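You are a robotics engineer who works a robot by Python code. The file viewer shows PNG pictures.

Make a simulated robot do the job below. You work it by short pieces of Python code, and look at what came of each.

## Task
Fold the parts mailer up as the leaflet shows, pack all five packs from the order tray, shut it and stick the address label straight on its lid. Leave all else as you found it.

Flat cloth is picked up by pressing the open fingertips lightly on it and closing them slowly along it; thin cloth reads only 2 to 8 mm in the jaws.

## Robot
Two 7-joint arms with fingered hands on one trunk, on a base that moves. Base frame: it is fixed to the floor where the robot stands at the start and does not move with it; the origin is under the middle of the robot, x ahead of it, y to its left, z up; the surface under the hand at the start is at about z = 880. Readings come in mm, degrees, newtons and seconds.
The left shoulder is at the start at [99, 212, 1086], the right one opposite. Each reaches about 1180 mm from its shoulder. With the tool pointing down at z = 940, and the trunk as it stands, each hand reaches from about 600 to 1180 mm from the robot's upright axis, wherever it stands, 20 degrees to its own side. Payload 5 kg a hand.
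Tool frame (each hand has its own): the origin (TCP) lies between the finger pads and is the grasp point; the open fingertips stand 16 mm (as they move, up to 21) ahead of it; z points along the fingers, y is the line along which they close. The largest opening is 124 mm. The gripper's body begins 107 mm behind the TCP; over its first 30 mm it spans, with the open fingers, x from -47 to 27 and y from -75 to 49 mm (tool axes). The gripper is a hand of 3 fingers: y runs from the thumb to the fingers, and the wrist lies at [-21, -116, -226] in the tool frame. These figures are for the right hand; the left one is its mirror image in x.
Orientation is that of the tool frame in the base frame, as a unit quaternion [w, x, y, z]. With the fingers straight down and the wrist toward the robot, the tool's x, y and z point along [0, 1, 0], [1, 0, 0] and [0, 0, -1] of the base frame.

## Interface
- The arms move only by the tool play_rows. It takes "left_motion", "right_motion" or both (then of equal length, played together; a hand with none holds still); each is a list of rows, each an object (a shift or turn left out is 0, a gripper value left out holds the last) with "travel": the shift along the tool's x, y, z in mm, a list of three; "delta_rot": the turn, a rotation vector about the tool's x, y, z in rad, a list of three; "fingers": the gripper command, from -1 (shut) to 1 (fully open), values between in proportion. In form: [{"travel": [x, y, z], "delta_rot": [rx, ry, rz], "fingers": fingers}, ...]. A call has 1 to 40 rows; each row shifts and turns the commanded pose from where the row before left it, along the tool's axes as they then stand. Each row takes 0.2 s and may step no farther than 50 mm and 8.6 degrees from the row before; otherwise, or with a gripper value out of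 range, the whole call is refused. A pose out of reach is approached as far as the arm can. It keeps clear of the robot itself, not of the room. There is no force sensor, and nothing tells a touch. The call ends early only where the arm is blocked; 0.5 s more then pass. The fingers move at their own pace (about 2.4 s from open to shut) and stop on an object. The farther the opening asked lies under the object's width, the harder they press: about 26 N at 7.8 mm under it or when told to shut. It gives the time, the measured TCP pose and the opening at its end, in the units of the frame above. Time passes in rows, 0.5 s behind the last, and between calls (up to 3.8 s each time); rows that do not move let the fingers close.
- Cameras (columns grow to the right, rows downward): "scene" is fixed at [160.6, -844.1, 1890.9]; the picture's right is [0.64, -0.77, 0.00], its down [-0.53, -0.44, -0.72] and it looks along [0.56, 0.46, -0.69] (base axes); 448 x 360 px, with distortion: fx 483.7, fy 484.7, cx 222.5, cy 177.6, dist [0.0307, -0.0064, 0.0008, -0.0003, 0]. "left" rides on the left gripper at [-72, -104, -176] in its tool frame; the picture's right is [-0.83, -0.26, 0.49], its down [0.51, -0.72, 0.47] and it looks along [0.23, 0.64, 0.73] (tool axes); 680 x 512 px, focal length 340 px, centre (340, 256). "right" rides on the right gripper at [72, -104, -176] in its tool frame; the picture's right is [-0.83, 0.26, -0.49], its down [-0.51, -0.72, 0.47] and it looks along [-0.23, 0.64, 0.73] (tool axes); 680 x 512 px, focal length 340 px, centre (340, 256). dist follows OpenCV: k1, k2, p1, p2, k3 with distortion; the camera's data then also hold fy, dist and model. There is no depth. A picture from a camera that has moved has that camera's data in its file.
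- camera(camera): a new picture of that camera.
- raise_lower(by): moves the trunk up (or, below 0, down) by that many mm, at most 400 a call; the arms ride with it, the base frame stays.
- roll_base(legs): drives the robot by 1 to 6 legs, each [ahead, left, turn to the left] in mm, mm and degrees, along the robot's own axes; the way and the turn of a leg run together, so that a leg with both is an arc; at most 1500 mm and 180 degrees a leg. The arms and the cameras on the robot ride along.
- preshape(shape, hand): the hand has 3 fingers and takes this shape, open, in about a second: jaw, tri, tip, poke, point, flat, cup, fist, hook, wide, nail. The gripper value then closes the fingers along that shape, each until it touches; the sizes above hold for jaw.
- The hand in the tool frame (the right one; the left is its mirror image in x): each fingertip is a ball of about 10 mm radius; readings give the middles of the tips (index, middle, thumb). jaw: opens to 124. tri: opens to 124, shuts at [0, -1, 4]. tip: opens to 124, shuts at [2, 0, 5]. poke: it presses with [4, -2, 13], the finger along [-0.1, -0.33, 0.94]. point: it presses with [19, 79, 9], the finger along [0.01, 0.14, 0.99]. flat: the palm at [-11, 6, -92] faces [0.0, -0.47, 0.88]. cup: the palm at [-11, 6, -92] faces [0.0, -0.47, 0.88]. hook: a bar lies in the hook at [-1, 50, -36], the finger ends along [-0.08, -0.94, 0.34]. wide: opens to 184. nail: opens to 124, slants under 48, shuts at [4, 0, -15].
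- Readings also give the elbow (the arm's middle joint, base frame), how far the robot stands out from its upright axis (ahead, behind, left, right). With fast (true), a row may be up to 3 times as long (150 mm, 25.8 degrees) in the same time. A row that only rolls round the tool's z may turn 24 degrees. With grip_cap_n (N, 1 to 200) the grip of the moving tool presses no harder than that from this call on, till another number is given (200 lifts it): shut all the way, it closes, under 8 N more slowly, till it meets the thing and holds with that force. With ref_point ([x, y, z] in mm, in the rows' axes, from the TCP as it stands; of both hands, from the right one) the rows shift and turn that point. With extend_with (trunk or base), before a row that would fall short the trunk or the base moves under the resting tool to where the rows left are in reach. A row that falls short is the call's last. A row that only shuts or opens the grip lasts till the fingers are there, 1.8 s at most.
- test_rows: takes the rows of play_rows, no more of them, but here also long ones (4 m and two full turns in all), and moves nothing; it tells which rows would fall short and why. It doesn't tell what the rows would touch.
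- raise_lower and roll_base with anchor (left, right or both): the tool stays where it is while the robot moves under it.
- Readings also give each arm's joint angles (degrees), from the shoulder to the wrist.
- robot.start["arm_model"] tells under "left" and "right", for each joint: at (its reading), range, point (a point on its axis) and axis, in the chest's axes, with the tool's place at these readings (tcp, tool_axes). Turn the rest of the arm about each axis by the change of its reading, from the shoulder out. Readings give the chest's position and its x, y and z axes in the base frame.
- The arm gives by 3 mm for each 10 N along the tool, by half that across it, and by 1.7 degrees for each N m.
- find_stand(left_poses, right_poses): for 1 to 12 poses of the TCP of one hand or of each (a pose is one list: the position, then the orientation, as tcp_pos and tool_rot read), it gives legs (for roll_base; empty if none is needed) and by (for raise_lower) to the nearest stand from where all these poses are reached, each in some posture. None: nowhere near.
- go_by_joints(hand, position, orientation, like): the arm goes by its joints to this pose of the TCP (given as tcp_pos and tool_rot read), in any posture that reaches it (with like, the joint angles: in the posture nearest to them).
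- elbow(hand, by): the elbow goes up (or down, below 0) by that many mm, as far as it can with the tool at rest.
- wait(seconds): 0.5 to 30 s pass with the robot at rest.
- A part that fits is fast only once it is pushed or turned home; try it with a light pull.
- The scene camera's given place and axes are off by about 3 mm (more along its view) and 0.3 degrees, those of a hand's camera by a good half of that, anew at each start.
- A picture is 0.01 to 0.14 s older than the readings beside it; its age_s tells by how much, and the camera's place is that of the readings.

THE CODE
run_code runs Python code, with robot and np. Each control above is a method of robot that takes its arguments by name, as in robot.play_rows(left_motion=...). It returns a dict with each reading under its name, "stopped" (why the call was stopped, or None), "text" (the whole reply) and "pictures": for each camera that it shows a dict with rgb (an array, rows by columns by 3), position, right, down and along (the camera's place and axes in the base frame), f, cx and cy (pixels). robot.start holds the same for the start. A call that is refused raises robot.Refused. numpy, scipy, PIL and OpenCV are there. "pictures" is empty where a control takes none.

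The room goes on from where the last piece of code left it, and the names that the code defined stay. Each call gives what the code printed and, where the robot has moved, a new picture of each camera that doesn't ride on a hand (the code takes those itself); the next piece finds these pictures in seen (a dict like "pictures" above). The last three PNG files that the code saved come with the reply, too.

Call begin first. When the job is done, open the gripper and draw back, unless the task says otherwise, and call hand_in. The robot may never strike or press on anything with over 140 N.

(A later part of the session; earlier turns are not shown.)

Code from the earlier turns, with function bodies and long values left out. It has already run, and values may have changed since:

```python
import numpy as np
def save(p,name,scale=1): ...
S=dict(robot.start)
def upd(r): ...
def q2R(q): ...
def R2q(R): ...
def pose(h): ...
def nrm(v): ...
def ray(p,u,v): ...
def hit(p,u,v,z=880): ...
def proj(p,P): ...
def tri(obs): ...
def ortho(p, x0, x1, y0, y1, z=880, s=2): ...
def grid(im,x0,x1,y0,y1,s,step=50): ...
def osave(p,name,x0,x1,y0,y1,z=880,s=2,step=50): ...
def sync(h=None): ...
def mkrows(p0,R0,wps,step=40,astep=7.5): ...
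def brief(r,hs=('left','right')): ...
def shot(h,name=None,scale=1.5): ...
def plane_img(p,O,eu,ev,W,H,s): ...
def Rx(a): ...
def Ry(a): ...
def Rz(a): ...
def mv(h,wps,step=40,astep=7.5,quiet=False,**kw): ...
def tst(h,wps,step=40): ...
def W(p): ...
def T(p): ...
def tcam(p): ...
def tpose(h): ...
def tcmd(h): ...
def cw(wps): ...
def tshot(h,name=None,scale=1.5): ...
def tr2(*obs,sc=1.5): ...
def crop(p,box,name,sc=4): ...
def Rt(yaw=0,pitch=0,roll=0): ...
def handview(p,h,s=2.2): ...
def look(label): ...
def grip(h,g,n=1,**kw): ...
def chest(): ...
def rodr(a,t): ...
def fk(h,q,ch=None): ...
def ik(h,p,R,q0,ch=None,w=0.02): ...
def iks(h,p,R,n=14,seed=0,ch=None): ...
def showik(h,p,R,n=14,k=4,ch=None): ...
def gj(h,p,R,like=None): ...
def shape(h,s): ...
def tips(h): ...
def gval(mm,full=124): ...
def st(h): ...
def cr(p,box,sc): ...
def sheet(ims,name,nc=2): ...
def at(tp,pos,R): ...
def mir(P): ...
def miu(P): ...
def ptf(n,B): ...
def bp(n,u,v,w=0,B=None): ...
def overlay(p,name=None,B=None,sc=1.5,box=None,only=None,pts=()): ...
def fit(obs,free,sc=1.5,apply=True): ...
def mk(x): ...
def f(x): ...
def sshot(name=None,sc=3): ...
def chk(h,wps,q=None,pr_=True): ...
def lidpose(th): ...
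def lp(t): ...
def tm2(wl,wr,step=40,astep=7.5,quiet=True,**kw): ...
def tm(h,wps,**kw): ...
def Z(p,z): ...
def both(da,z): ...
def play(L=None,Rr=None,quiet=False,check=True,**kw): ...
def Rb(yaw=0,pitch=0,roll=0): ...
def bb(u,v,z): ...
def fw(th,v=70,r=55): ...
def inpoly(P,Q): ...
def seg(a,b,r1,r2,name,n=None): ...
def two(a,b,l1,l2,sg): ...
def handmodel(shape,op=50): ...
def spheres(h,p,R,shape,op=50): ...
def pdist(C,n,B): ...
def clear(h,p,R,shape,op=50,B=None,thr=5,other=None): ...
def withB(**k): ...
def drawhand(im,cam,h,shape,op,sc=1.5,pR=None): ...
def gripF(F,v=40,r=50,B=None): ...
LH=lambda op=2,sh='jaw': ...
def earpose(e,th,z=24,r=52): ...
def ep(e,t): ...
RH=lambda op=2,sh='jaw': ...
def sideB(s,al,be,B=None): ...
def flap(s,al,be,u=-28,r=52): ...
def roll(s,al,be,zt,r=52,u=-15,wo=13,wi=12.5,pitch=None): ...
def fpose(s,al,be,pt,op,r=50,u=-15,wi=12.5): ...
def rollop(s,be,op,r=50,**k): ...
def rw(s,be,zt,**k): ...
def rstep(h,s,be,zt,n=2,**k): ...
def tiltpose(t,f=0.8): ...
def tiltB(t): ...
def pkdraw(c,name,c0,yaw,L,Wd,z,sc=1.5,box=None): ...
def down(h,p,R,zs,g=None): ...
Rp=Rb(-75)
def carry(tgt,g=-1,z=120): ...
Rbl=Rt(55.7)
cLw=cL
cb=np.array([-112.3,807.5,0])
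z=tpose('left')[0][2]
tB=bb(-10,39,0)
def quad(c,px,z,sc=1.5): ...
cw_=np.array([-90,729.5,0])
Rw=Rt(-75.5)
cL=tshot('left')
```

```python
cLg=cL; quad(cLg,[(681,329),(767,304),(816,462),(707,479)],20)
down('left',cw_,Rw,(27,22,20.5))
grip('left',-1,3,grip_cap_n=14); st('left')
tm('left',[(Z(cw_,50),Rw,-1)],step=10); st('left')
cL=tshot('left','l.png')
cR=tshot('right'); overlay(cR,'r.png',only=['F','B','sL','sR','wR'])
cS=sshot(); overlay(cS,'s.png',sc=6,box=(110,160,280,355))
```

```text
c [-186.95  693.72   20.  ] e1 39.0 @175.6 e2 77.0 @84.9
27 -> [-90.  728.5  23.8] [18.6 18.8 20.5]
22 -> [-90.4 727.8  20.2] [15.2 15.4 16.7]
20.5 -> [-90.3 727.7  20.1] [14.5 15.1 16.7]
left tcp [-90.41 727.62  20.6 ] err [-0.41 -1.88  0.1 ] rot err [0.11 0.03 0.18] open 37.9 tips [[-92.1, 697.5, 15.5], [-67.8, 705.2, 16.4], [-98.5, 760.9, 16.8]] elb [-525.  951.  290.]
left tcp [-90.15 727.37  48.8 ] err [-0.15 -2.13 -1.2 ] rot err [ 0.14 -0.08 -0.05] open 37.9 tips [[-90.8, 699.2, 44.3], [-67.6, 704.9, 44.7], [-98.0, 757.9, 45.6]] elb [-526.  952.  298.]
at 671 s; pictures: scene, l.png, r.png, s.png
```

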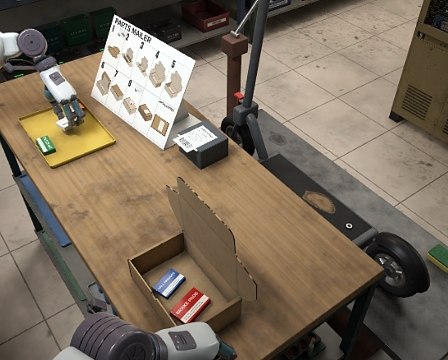

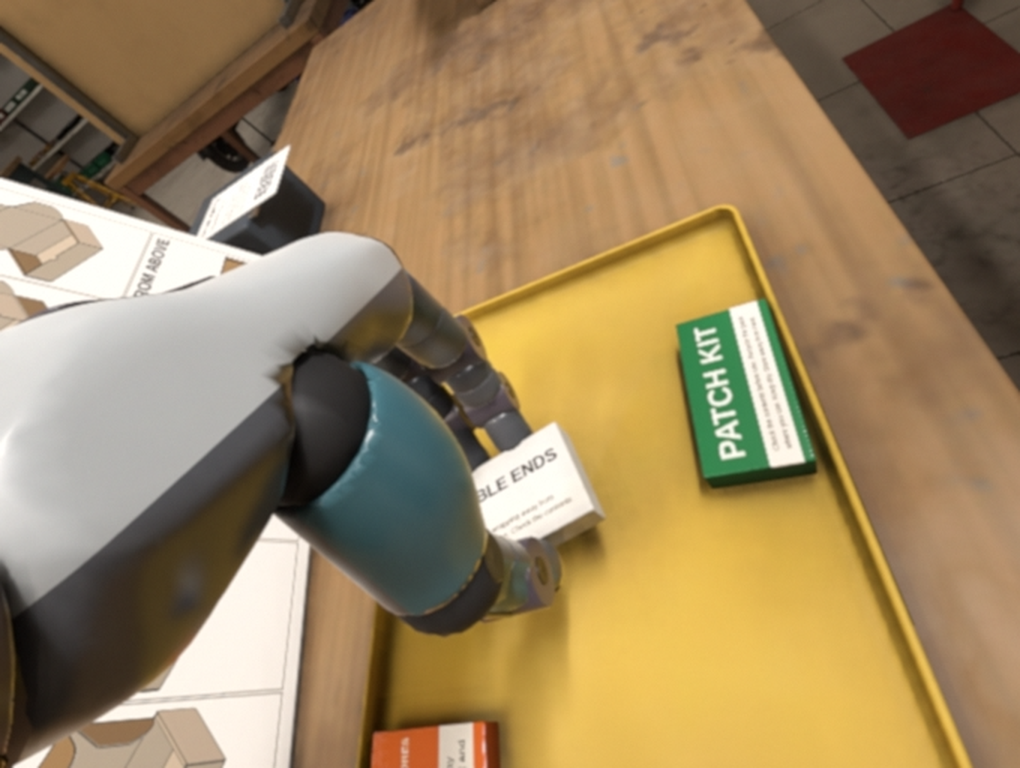

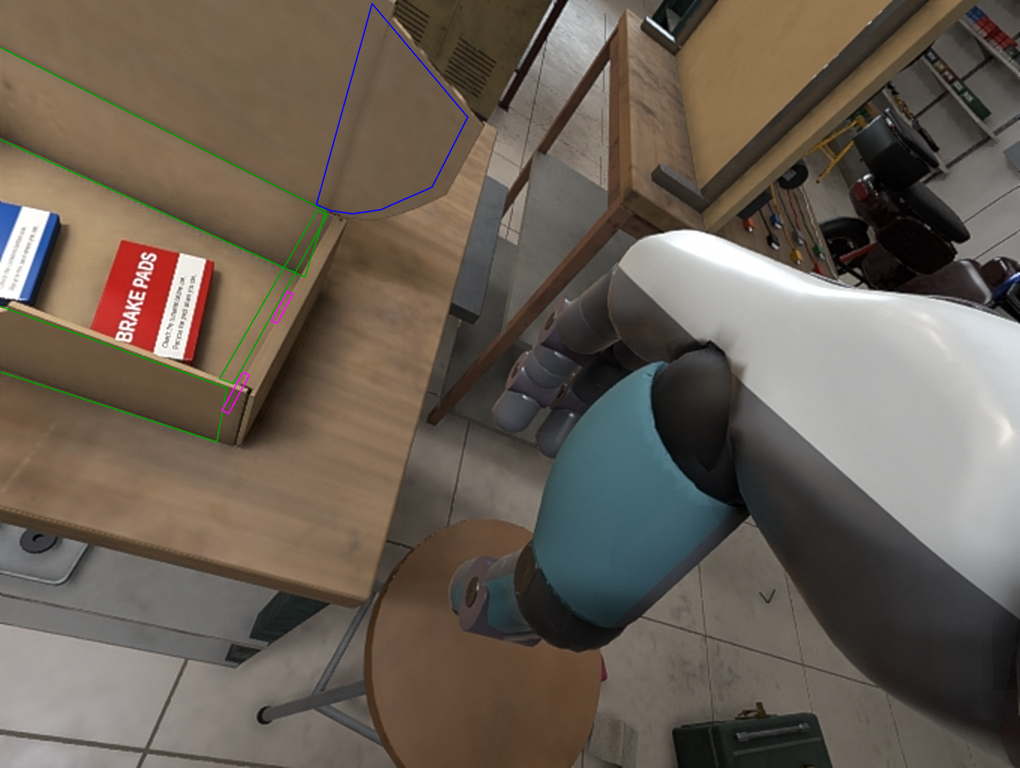

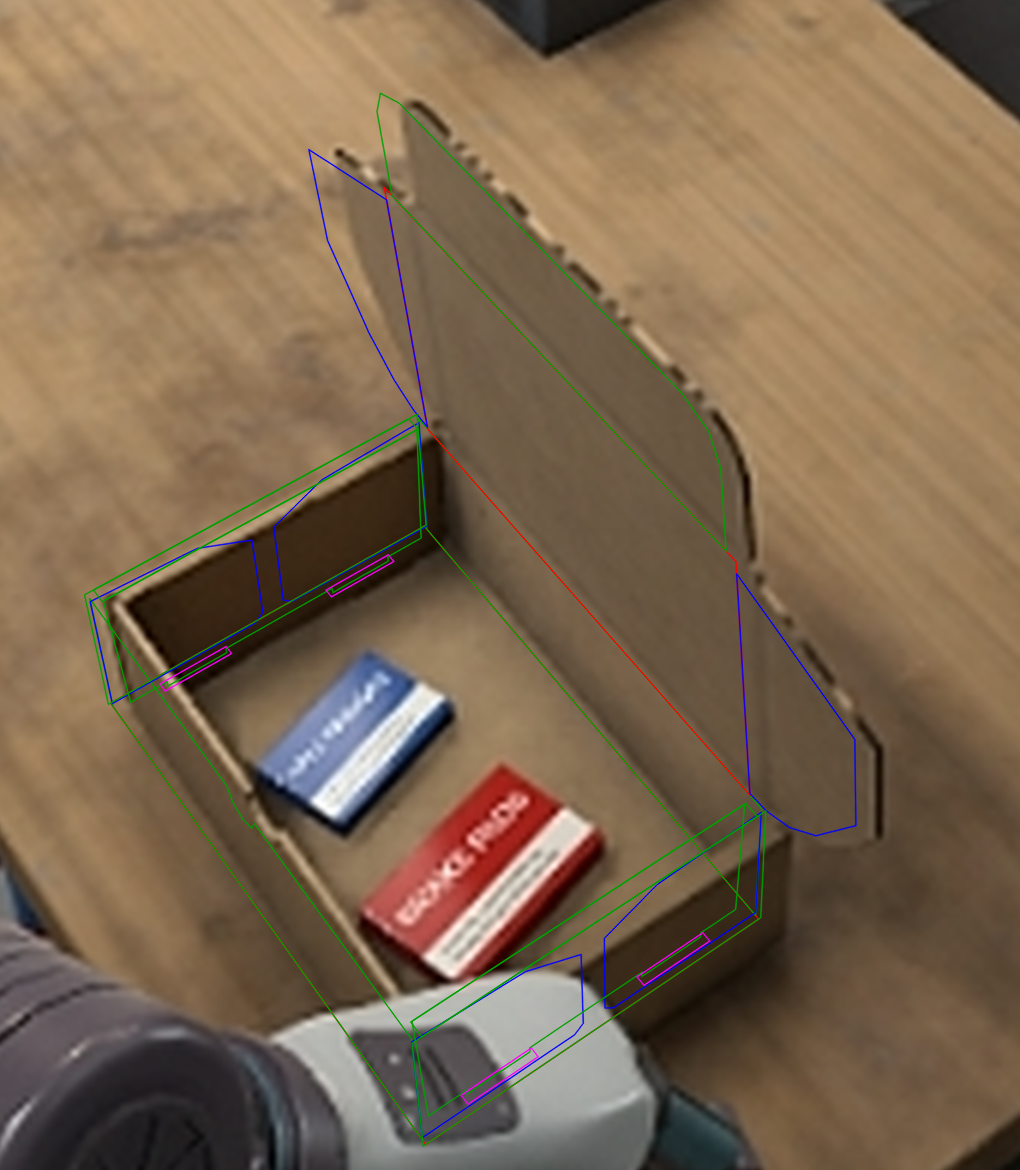

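```python
fit([(cR,'F',-150,-117,249,392),(cR,'F',-77,-117,238,442),(cR,'oR',78,-193,344,222),(cR,'F',-150,-10,10,304)],['a','b','yaw'])
Rp=Rb(-75); tB=bb(-10,39,0)
carry(tB); st('left')
cL=tshot('left'); overlay(cL,'l.png',only=['F','B','sL','sR'])
cS=sshot(); overlay(cS,'s.png',sc=6,box=(110,160,280,355),only=['F','B'])
```

```text
{'a': -139.2, 'b': -29.9, 'yaw': -0.8} res [[0.0, 0.0], [-2.0, 3.0], [2.0, -4.0], [1.0, 0.0]]
left tcp [-166.31    8.47  117.  ] err [-3.67 -0.8  -3.  ] rot err [ 0.25 -0.06 -0.11] open 36.4 tips [[-167.2, -19.7, 112.5], [-143.9, -14.1, 112.8], [-173.1, 40.1, 113.2]] elb [-289.  552.  322.]
at 676 s; pictures: scene, l.png, s.png
```

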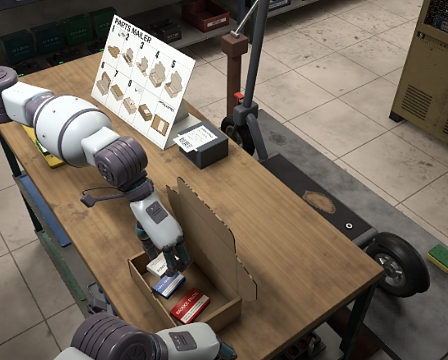

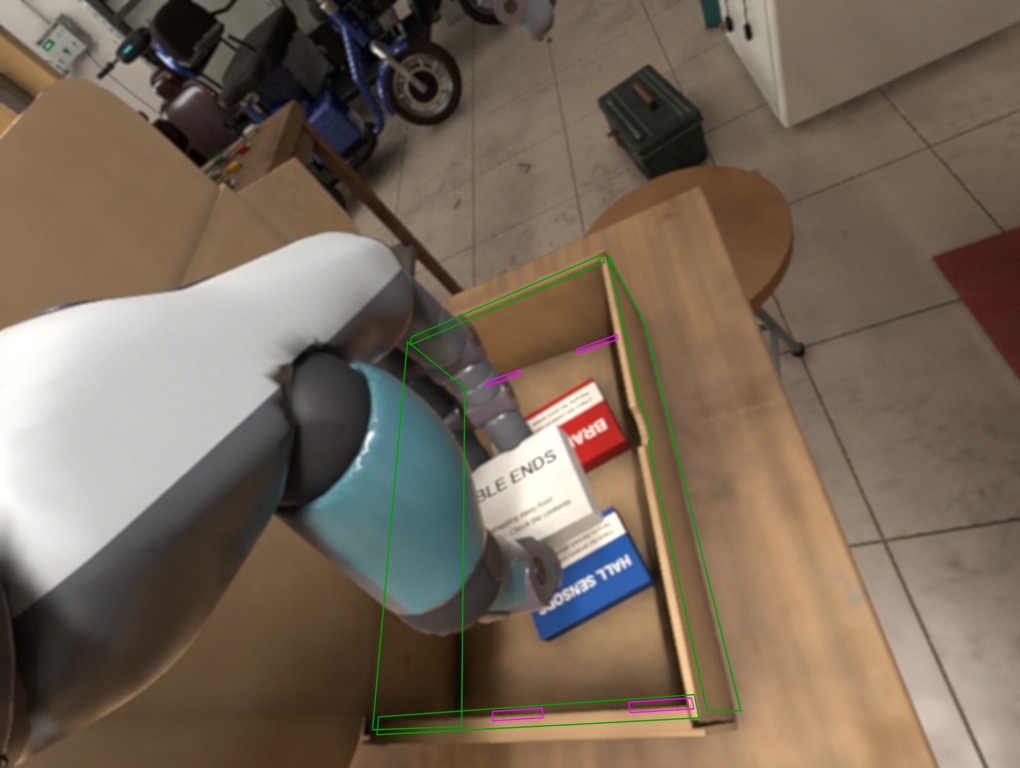

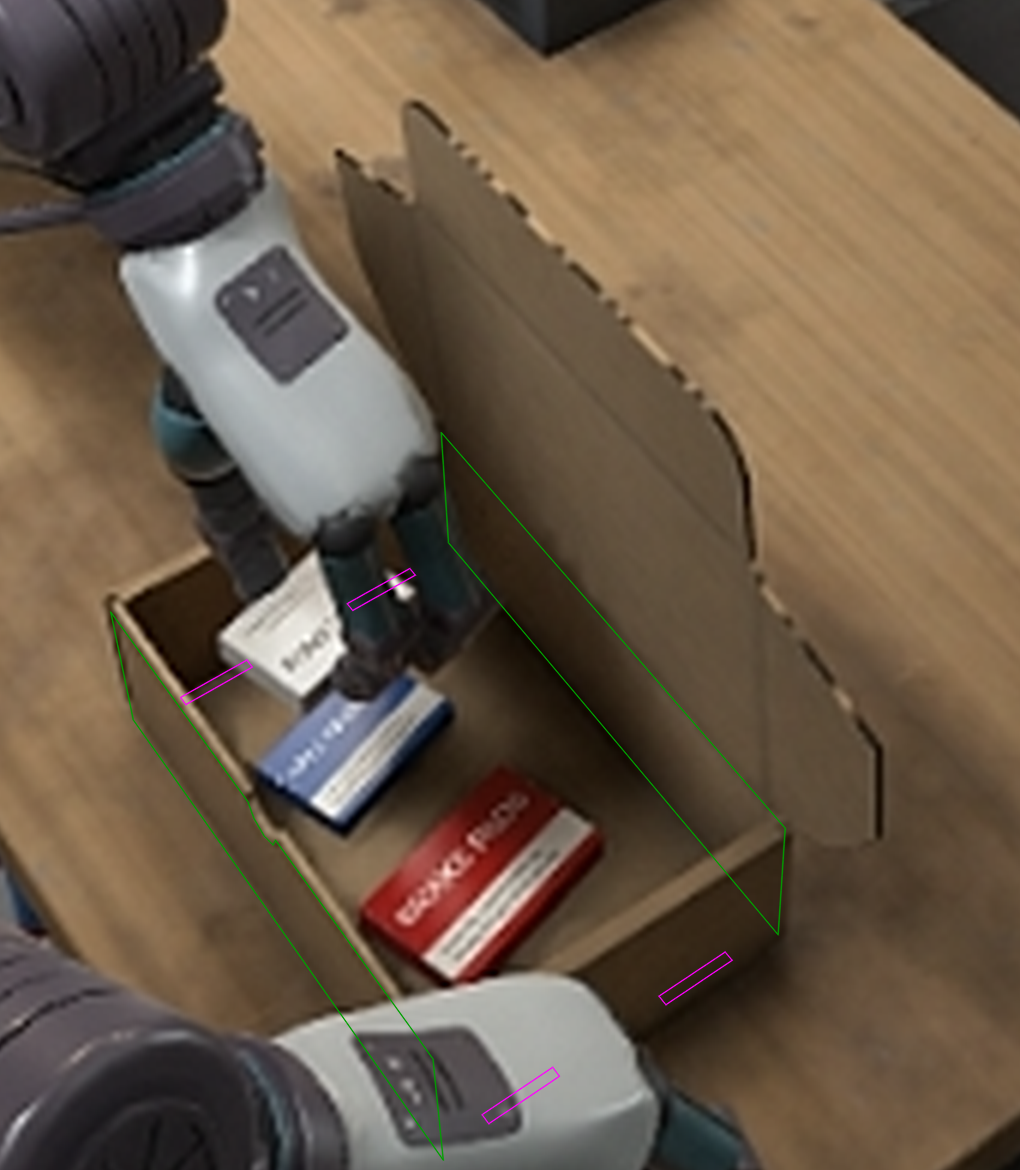

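```python
h_=lambda c,u,v,z:hit(c,(u+.5)/1.5-.5,(v+.5)/1.5-.5,z)
b1,b2,b3=h_(cL,614,508,17),h_(cL,650,580,17),h_(cL,545,636,17); cB=(b1+b3)/2; print(b1,b2,b3,cB,np.linalg.norm(b1-b2),np.linalg.norm(b3-b2),np.degrees(np.arctan2(*(b3-b2)[1::-1])))
r1,r2=h_(cL,593,379,20),h_(cL,627,440,20); print(r1,r2,np.linalg.norm(r1-r2),np.degrees(np.arctan2(*(r1-r2)[1::-1])))
fit([(cR,'F',-150,-117,249,392),(cR,'oR',78,-193,344,222),(cL,'F',-150,-117,606,255),(cL,'F',-150,117,700,722),(cL,'oL',-78,193,703,733),(cL,'oL',78,193,366,742)],['a','b','yaw'])
tW=cB+[1.5,0.5,0]; print(clear('left',Z(tW,35),Rp,'jaw',50,thr=10))
tm('left',[(Z(tW+[-3,0,0],70),Rp,-1)],step=25)
down('left',tW,Rp,(46,41,38,36))
cL=tshot('left'); overlay(cL,'l.png',only=['F','B','sL','sR'])
cR=tshot('right'); overlay(cR,'r.png',only=['F','B'],sc=3,box=(0,0,340,320))
```

```text
[-176.92  -12.48   17.  ] [-189.23   29.36   17.  ] [-126.2   48.3   17. ] [-151.56   17.91   17.  ] 43.60904962672672 65.81063223569204 16.72851670059639
[-178.98 -100.56   20.  ] [-193.04  -50.27   20.  ] 52.22439747300647 -74.37999743163273
{'a': -137.5, 'b': -27.5, 'yaw': -1.5} res [[-6.0, -3.0], [-0.0, -6.0], [2.0, 4.0], [0.0, -0.0], [1.0, -4.0], [-1.0, -3.0]]
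t2-sL:7 t2-iL:5 t3-iL:8
46 -> [-152.    16.6   45.6] [41.1 41.5 41.3]
41 -> [-151.6   17.    39. ] [34.5 34.9 34.7]
38 -> [-151.4   15.8   35.8] [31.3 31.7 31.5]
36 -> [-149.7   15.6   34. ] [29.5 29.9 29.7]
at 680 s; pictures: scene, l.png, r.png
```

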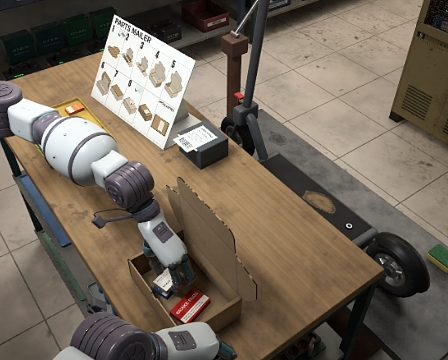

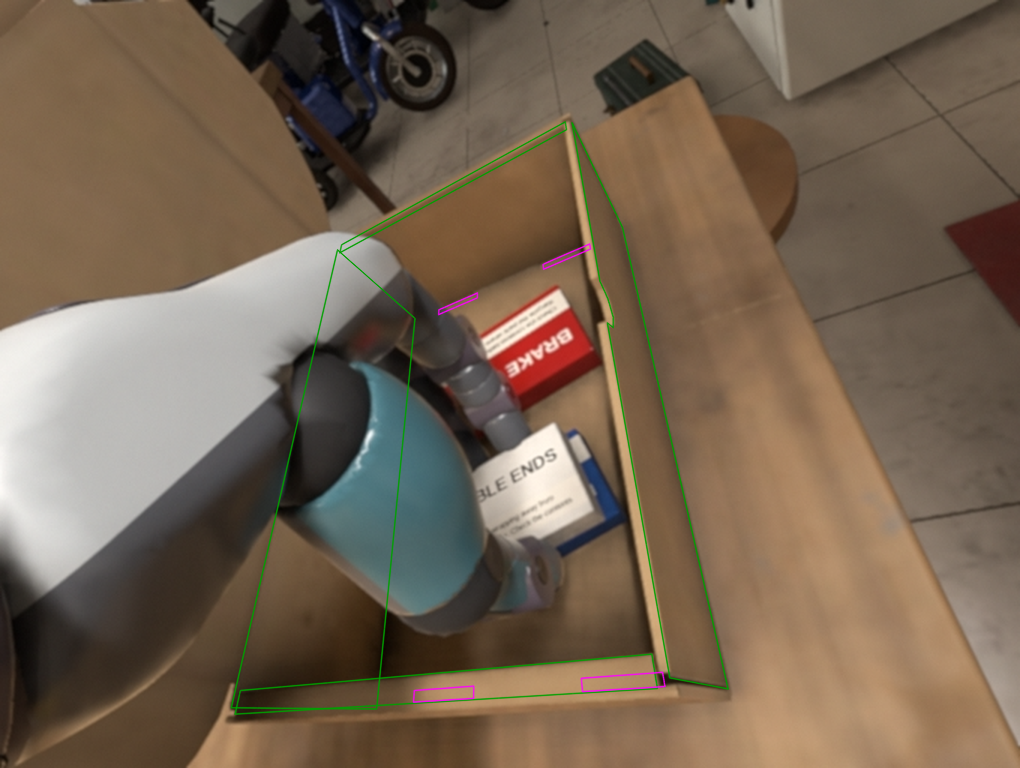

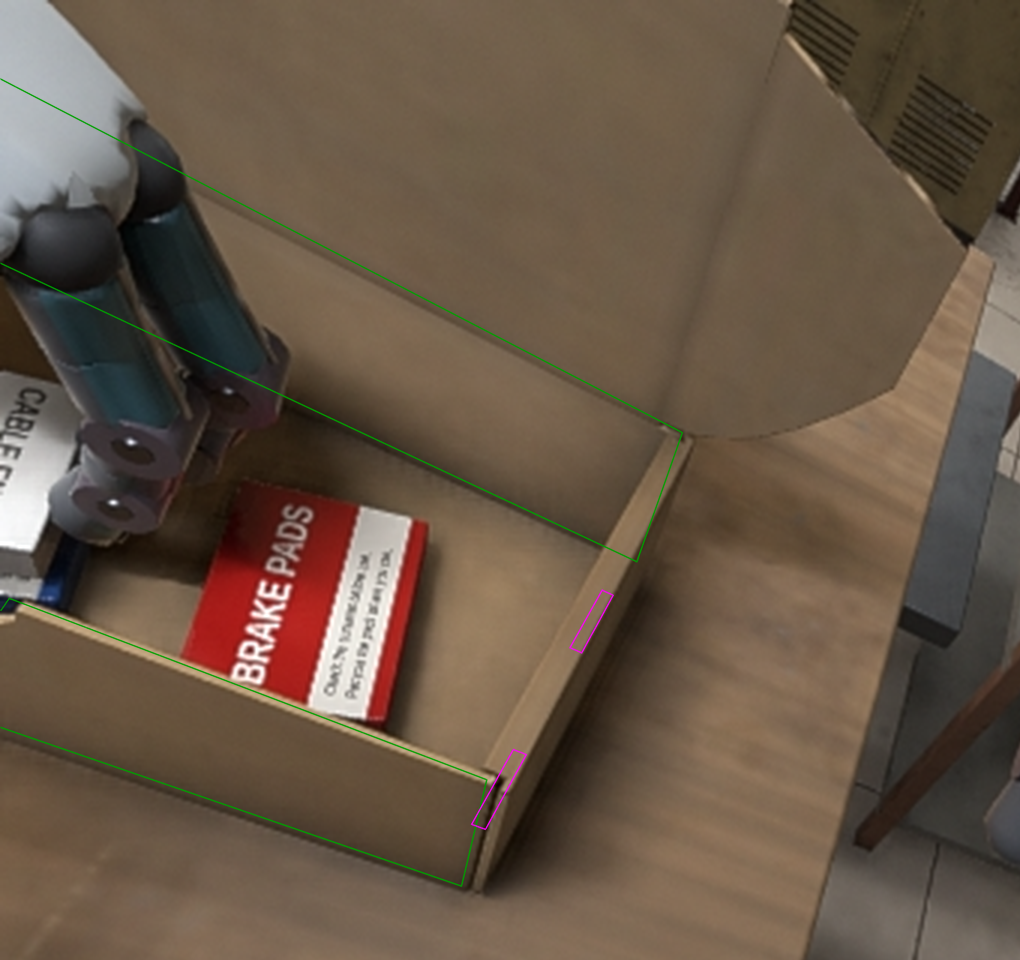

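```python
down('left',tW+[0,1.5,0],Rp,(34.5,33))
grip('left',gval(50),3); st('left')
tm('left',[(Z(tW+[-3,1.5,0],70),Rp,None),(Z(tW+[-14,0,0],120),Rp,None)],step=25)
cL=tshot('left'); overlay(cL,'l2.png',only=['F','B'])
co=np.array([-29,823.8,0]); Ro=Rt(-89)
tm('left',[(np.array([-165,300,125.]),Rt(-60),gval(50)),(np.array([-120,700,110.]),Rt(-80),gval(50)),(Z(co,100),Ro,gval(50)),(Z(co,55),Ro,gval(50))]); st('left'); print(np.round(S['left_joint angles']))
cL=tshot('left'); pkdraw(cL,'l.png',co,-89,54,35,20)
```

```text
34.5 -> [-151.6   18.1   32.7] [28.2 28.6 28.4]
33 -> [-151.8   17.8   31.1] [26.6 27.  26.5]
left tcp [-152.75   18.04   29.5 ] err [-2.69 -1.87 -3.5 ] rot err [ 0.14 -0.08 -0.11] open 49.5 tips [[-151.5, -17.9, 24.6], [-128.8, -11.5, 24.8], [-161.7, 52.4, 25.6]] elb [-296.  556.  274.]
left tcp [-29.24 820.07  52.5 ] err [-0.24 -3.73 -2.5 ] rot err [0.09 0.24 0.01] open 49.3 tips [[-36.2, 784.7, 47.7], [-12.6, 784.7, 47.4], [-30.2, 855.6, 48.6]] elb [-450.  897.  299.]
[106.  52. -77.  52. 119. -89. -90.]
at 690 s; pictures: scene, l2.png, l.png
```

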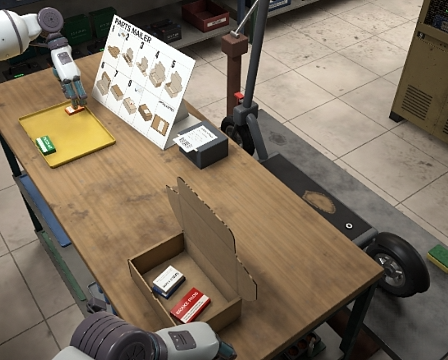

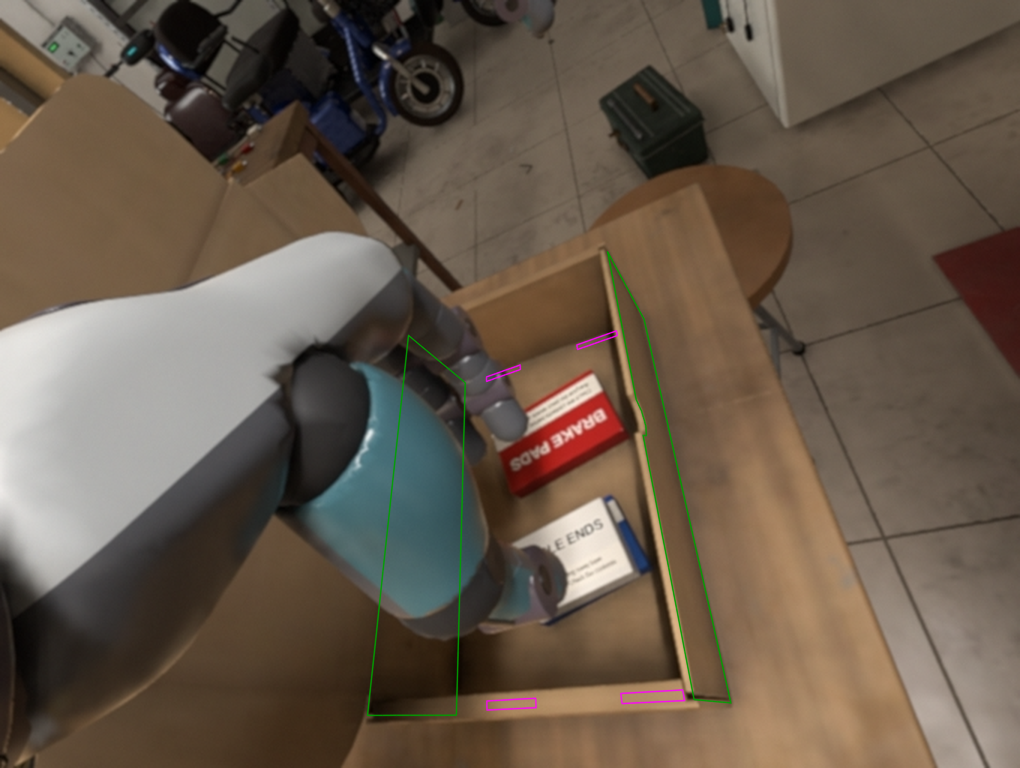

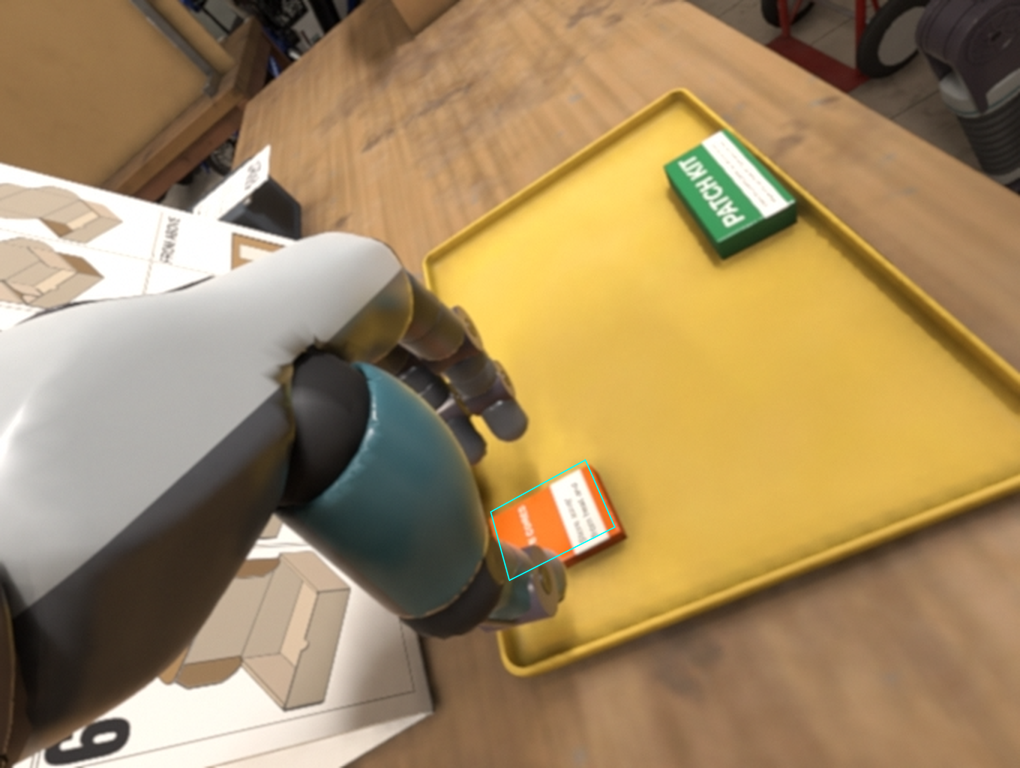

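```python
cLb=cL
co=np.array([-32,828,0])
down('left',co,Ro,(30,25,22.5))
z=tpose('left')[0][2]
if z>21: down('left',co,Ro,(22.5-(z-20.3),))
grip('left',-1,3,grip_cap_n=14); st('left')
tm('left',[(Z(co,50),Ro,-1)],step=10); st('left')
cL=tshot('left','l.png')
```

```text
30 -> [-30.8 825.3  28.2] [23.3 23.  24.3]
25 -> [-30.5 824.4  22.9] [18.  17.7 19. ]
22.5 -> [-29.9 824.9  21.5] [16.6 16.3 17.6]
21.300000000000004 -> [-31.2 826.1  19.8] [15.  14.7 15.9]
left tcp [-31.56 826.4   20.2 ] err [ 0.44 -1.6  -1.1 ] rot err [0.43 0.28 0.13] open 29.6 tips [[-38.2, 801.4, 14.8], [-15.0, 803.1, 15.7], [-32.0, 855.3, 16.3]] elb [-453.  893.  281.]
left tcp [-32.57 825.04  47.9 ] err [-0.57 -2.96 -2.1 ] rot err [0.31 0.27 0.13] open 28.8 tips [[-39.4, 801.3, 43.2], [-16.0, 801.7, 43.5], [-33.3, 852.3, 44.5]] elb [-453.  901.  296.]
at 694 s; pictures: scene, l.png
```

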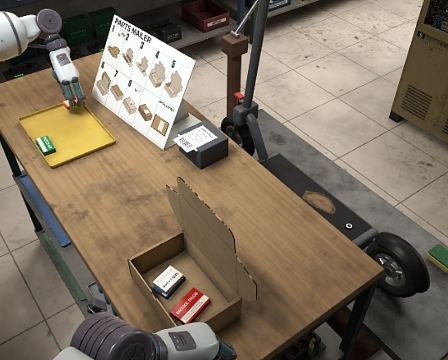

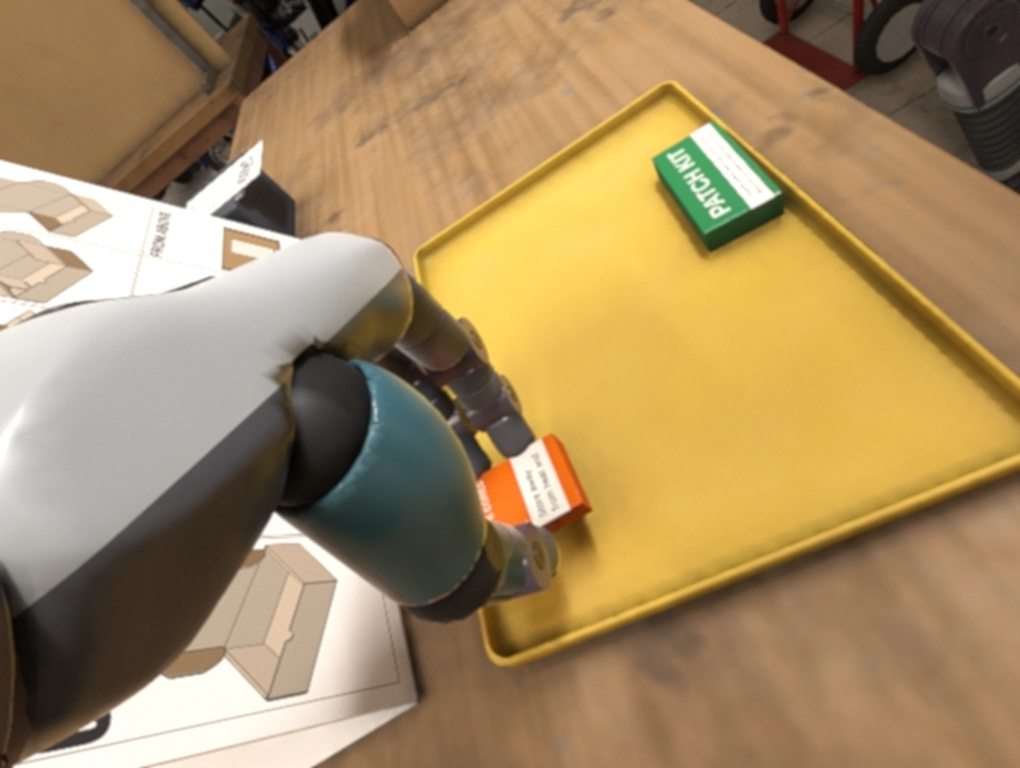

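```python
tO=np.array([-149.5,19.5,0])
tm('left',[(Z(co,100),Ro,-1),(np.array([-120,700,115.]),Rt(-80),-1)],step=30)
carry(tO); st('left')
if S['left_opening']>25:
    tm('left',[(Z(tO+[-3,0,0],80),Rp,-1)],step=25)
    down('left',tO,Rp,(60,55,52))
cL=tshot('left'); overlay(cL,'l.png',only=['F','B'])
cR=tshot('right'); overlay(cR,'r.png',only=['F','B'],sc=3,box=(0,0,340,320))
```

```text
left tcp [-162.99   15.73  114.3 ] err [ 0.51 -3.77 -5.7 ] rot err [ 0.14  0.39 -0.33] open 28.7 tips [[-166.2, -8.8, 108.6], [-142.6, -4.0, 108.3], [-169.8, 42.2, 110.8]] elb [-292.  559.  316.]
60 -> [-149.8   18.1   56.3] [50.7 50.5 52.6]
55 -> [-150.9   17.    51.3] [45.7 45.5 47.6]
52 -> [-151.2   17.9   48.7] [43.1 42.9 45. ]
at 704 s; pictures: scene, l.png, r.png
```

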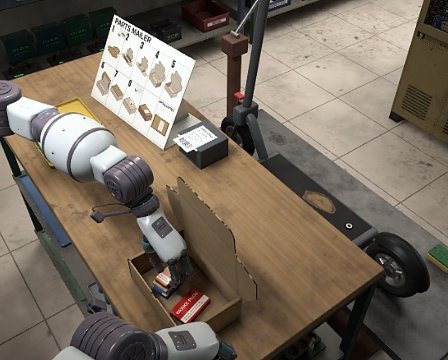

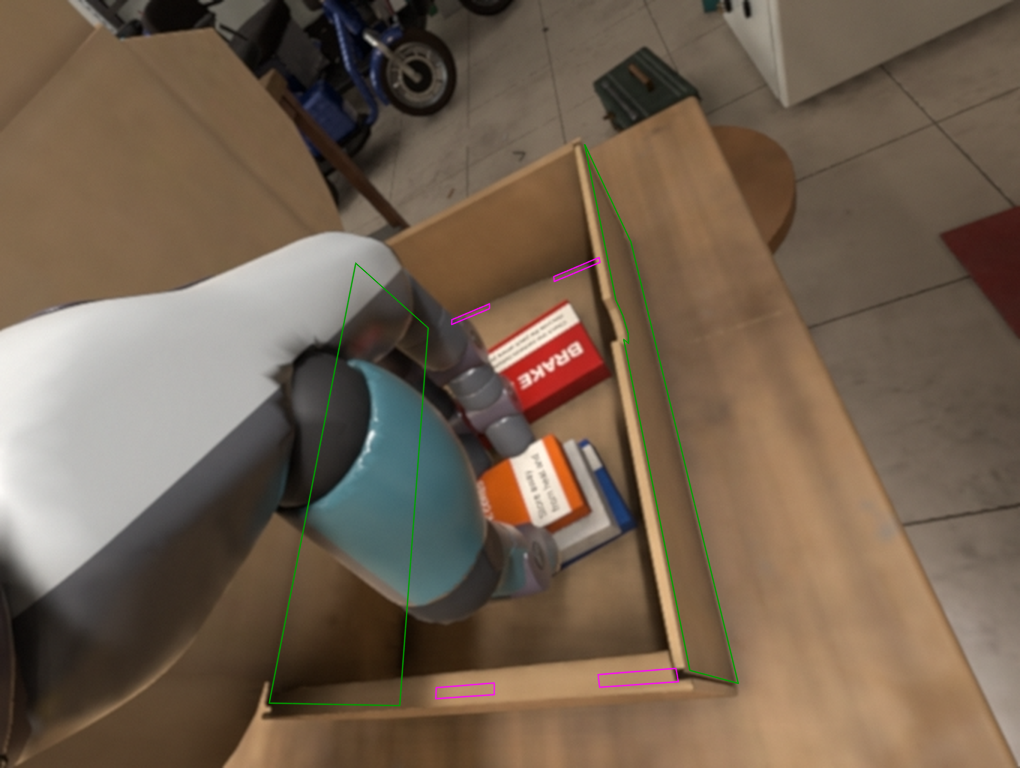

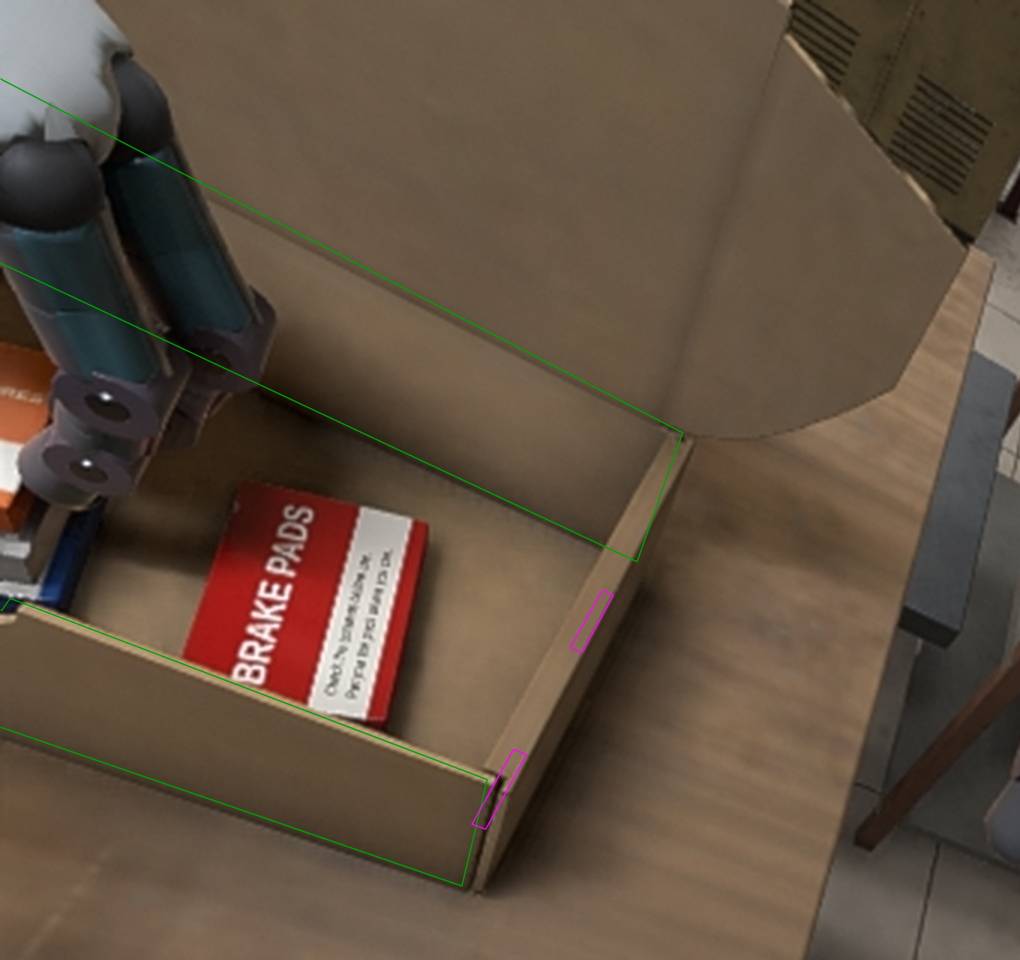

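```python
down('left',tO,Rp,(50,48.5))
grip('left',gval(44),3); st('left')
tm('left',[(Z(tO+[-3,0,0],80),Rp,None),(Z(tO+[-14,0,0],125),Rp,None)],step=25)
cL=tshot('left'); overlay(cL,'l2.png',only=['F','B'])
cg=np.array([-186,695,0]); Rg_=Rt(-94.8)
tm('left',[(np.array([-165,300,125.]),Rt(-70),gval(90)),(Z(cg,110),Rg_,gval(94))]); shape('left','tip'); grip('left',gval(94),2)
tm('left',[(Z(cg,55),Rg_,None)]); st('left'); print(np.round(S['left_joint angles']))
cL=tshot('left'); pkdraw(cL,'l.png',np.array([-187,693.7,0]),-5,77,38,20)
```

```text
50 -> [-151.1   17.    46.5] [40.9 40.7 42.8]
48.5 -> [-151.7   17.1   45.2] [39.6 39.4 41.5]
left tcp [-151.67   16.96   45.  ] err [-2.17 -2.54 -3.5 ] rot err [-0.14  0.08 -0.33] open 42.4 tips [[-153.5, -15.2, 40.8], [-129.7, -10.4, 40.2], [-159.0, 48.7, 40.6]] elb [-296.  558.  276.]
left tcp [-184.47  692.13   51.  ] err [ 1.53 -2.87 -4.  ] rot err [-0.12  0.11 -0.2 ] open 91.5 tips [[-189.2, 637.0, 45.9], [-170.8, 695.1, 107.2], [-179.6, 750.2, 48.3]] elb [-563.  974.  298.]
[100.  68. -76.  95. 119. -75. -74.]
at 715 s; pictures: scene, l2.png, l.png
```

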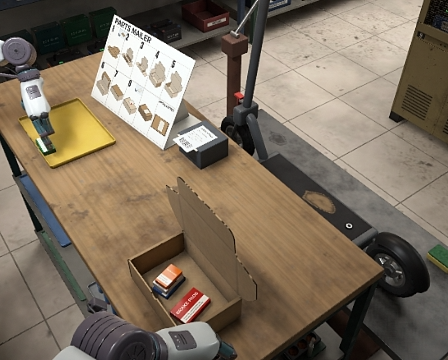

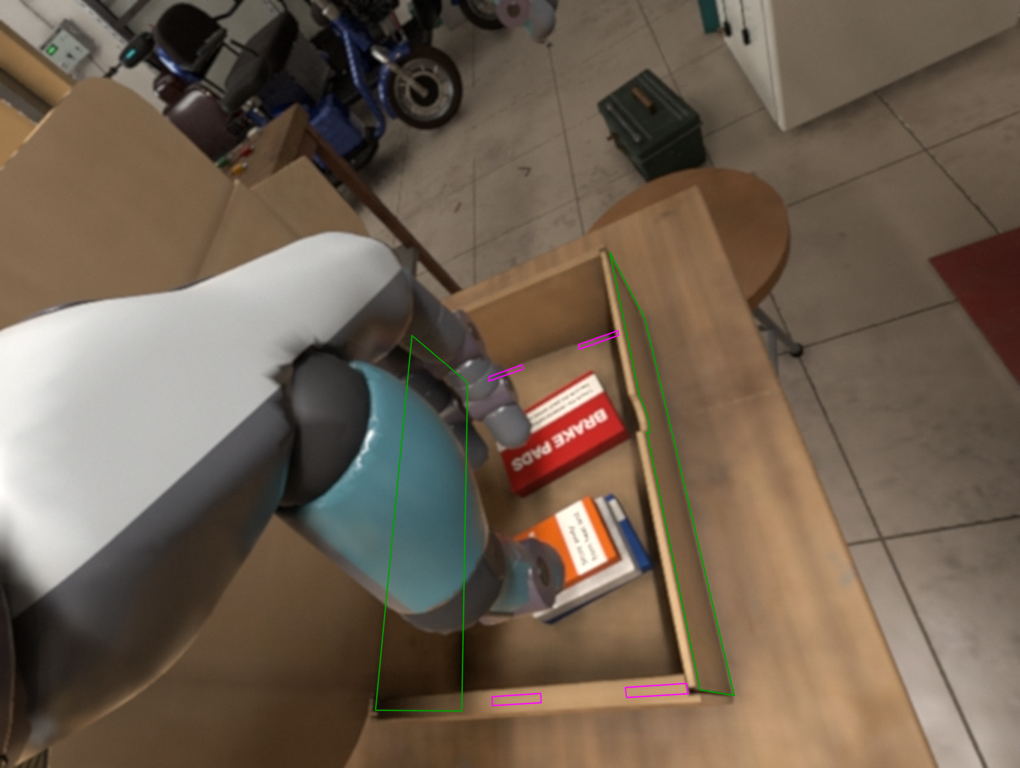

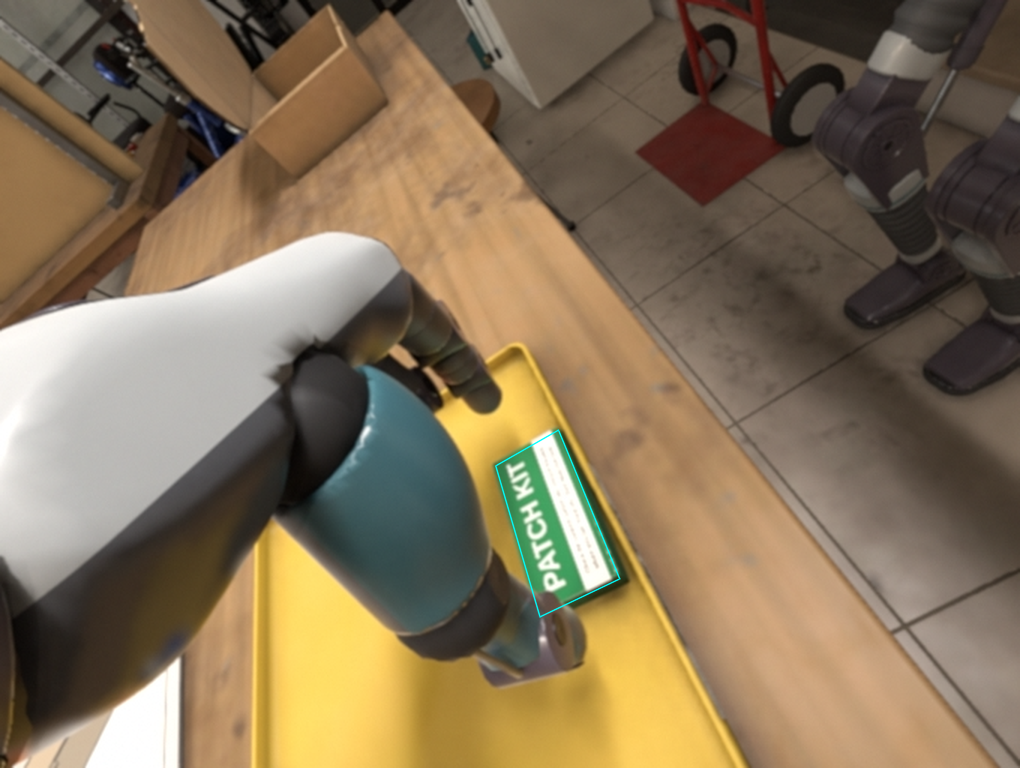

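```python
cg=np.array([-187.5,696,0])
down('left',cg,Rg_,(30,25.5))
z=tpose('left')[0][2]; zc=25.5-(z-20.0); down('left',cg,Rg_,(zc,))
grip('left',-1,3,grip_cap_n=12); st('left')
cg2=np.array([-105,690,0])
tm('left',[(Z(cg,zc+10),Rg_,-1),(Z(cg2,zc+10),Rg_,-1)],step=12); st('left')
cL=tshot('left','l.png')
```

```text
30 -> [-185.3  695.    28. ] [22.9 84.2 25.3]
25.5 -> [-186.1  694.8   22.8] [17.7 79.  20.1]
22.70000000000005 -> [-187.4  694.1   18.9] [13.8 75.1 16.2]
left tcp [-187.5   694.08   19.4 ] err [-0.   -1.92 -3.3 ] rot err [-0.    0.   -0.32] open 71.7 tips [[-192.3, 647.0, 13.5], [-174.4, 698.1, 87.2], [-183.4, 738.3, 15.0]] elb [-564.  973.  289.]
left tcp [-105.28  686.18   30.1 ] err [-0.28 -3.82 -2.6 ] rot err [ 0.22  0.13 -0.09] open 72.3 tips [[-109.9, 639.1, 24.0], [-92.1, 687.7, 101.8], [-101.4, 730.4, 25.9]] elb [-495.  930.  281.]
at 721 s; pictures: scene, l.png
```

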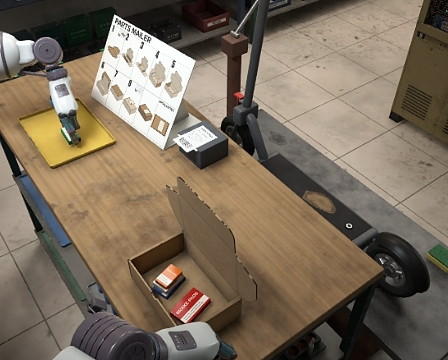

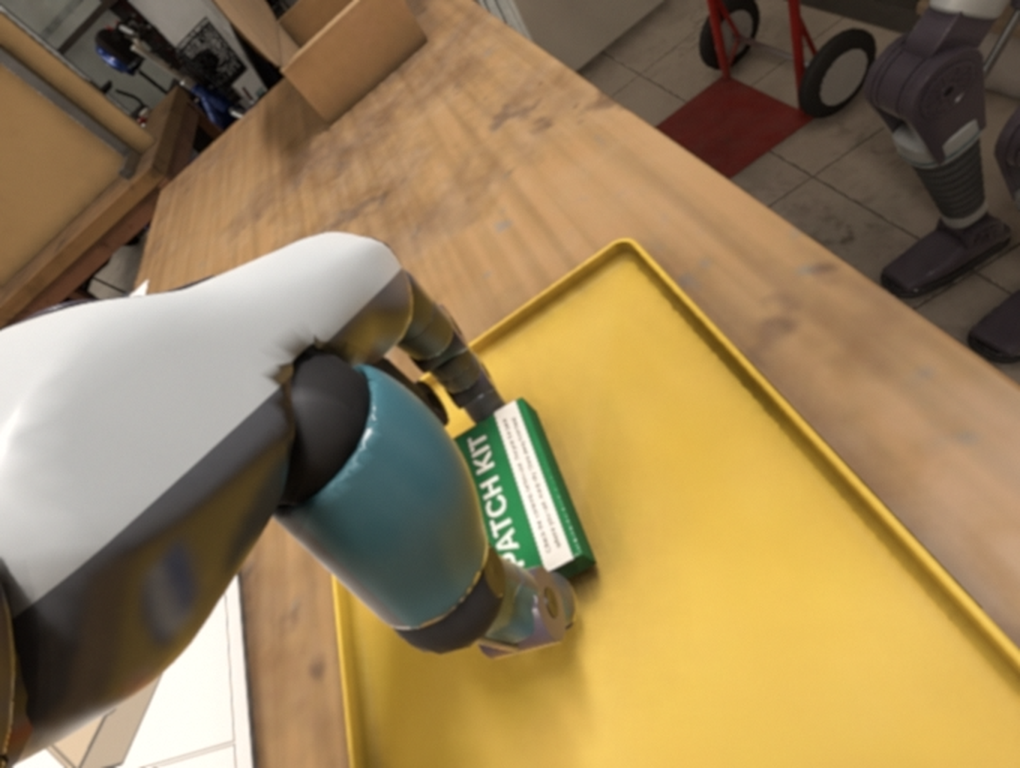

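```python
down('left',cg2,Rg_,(zc+3,zc))
grip('left',gval(94),3)
tm('left',[(Z(cg2,75),Rg_,None)],step=25)
cL=tshot('left','l2.png'); cLg=cL
shape('left','jaw')
Rg2=Rt(-5); cg3=np.array([-105.5,687,0])
tm('left',[(Z(cg3,75),Rg2,gval(58)),(Z(cg3,55),Rg2,gval(58))]); st('left')
cL=tshot('left'); pkdraw(cL,'l.png',np.array([-105.5,686,0]),-5,77,38,20)
```

```text
25.70000000000005 -> [-103.9  687.3   22. ] [15.9 93.7 17.8]
22.70000000000005 -> [-104.   686.7   20.1] [14.  91.8 15.9]
left tcp [-103.31  684.8    52.5 ] err [ 2.19 -2.2  -2.5 ] rot err [-0.41  0.05 -0.09] open 58.1 tips [[-64.7, 673.1, 46.9], [-63.5, 696.1, 47.2], [-143.9, 688.3, 49.0]] elb [-574.  977.  314.]
at 729 s; pictures: scene, l2.png, l.png
```

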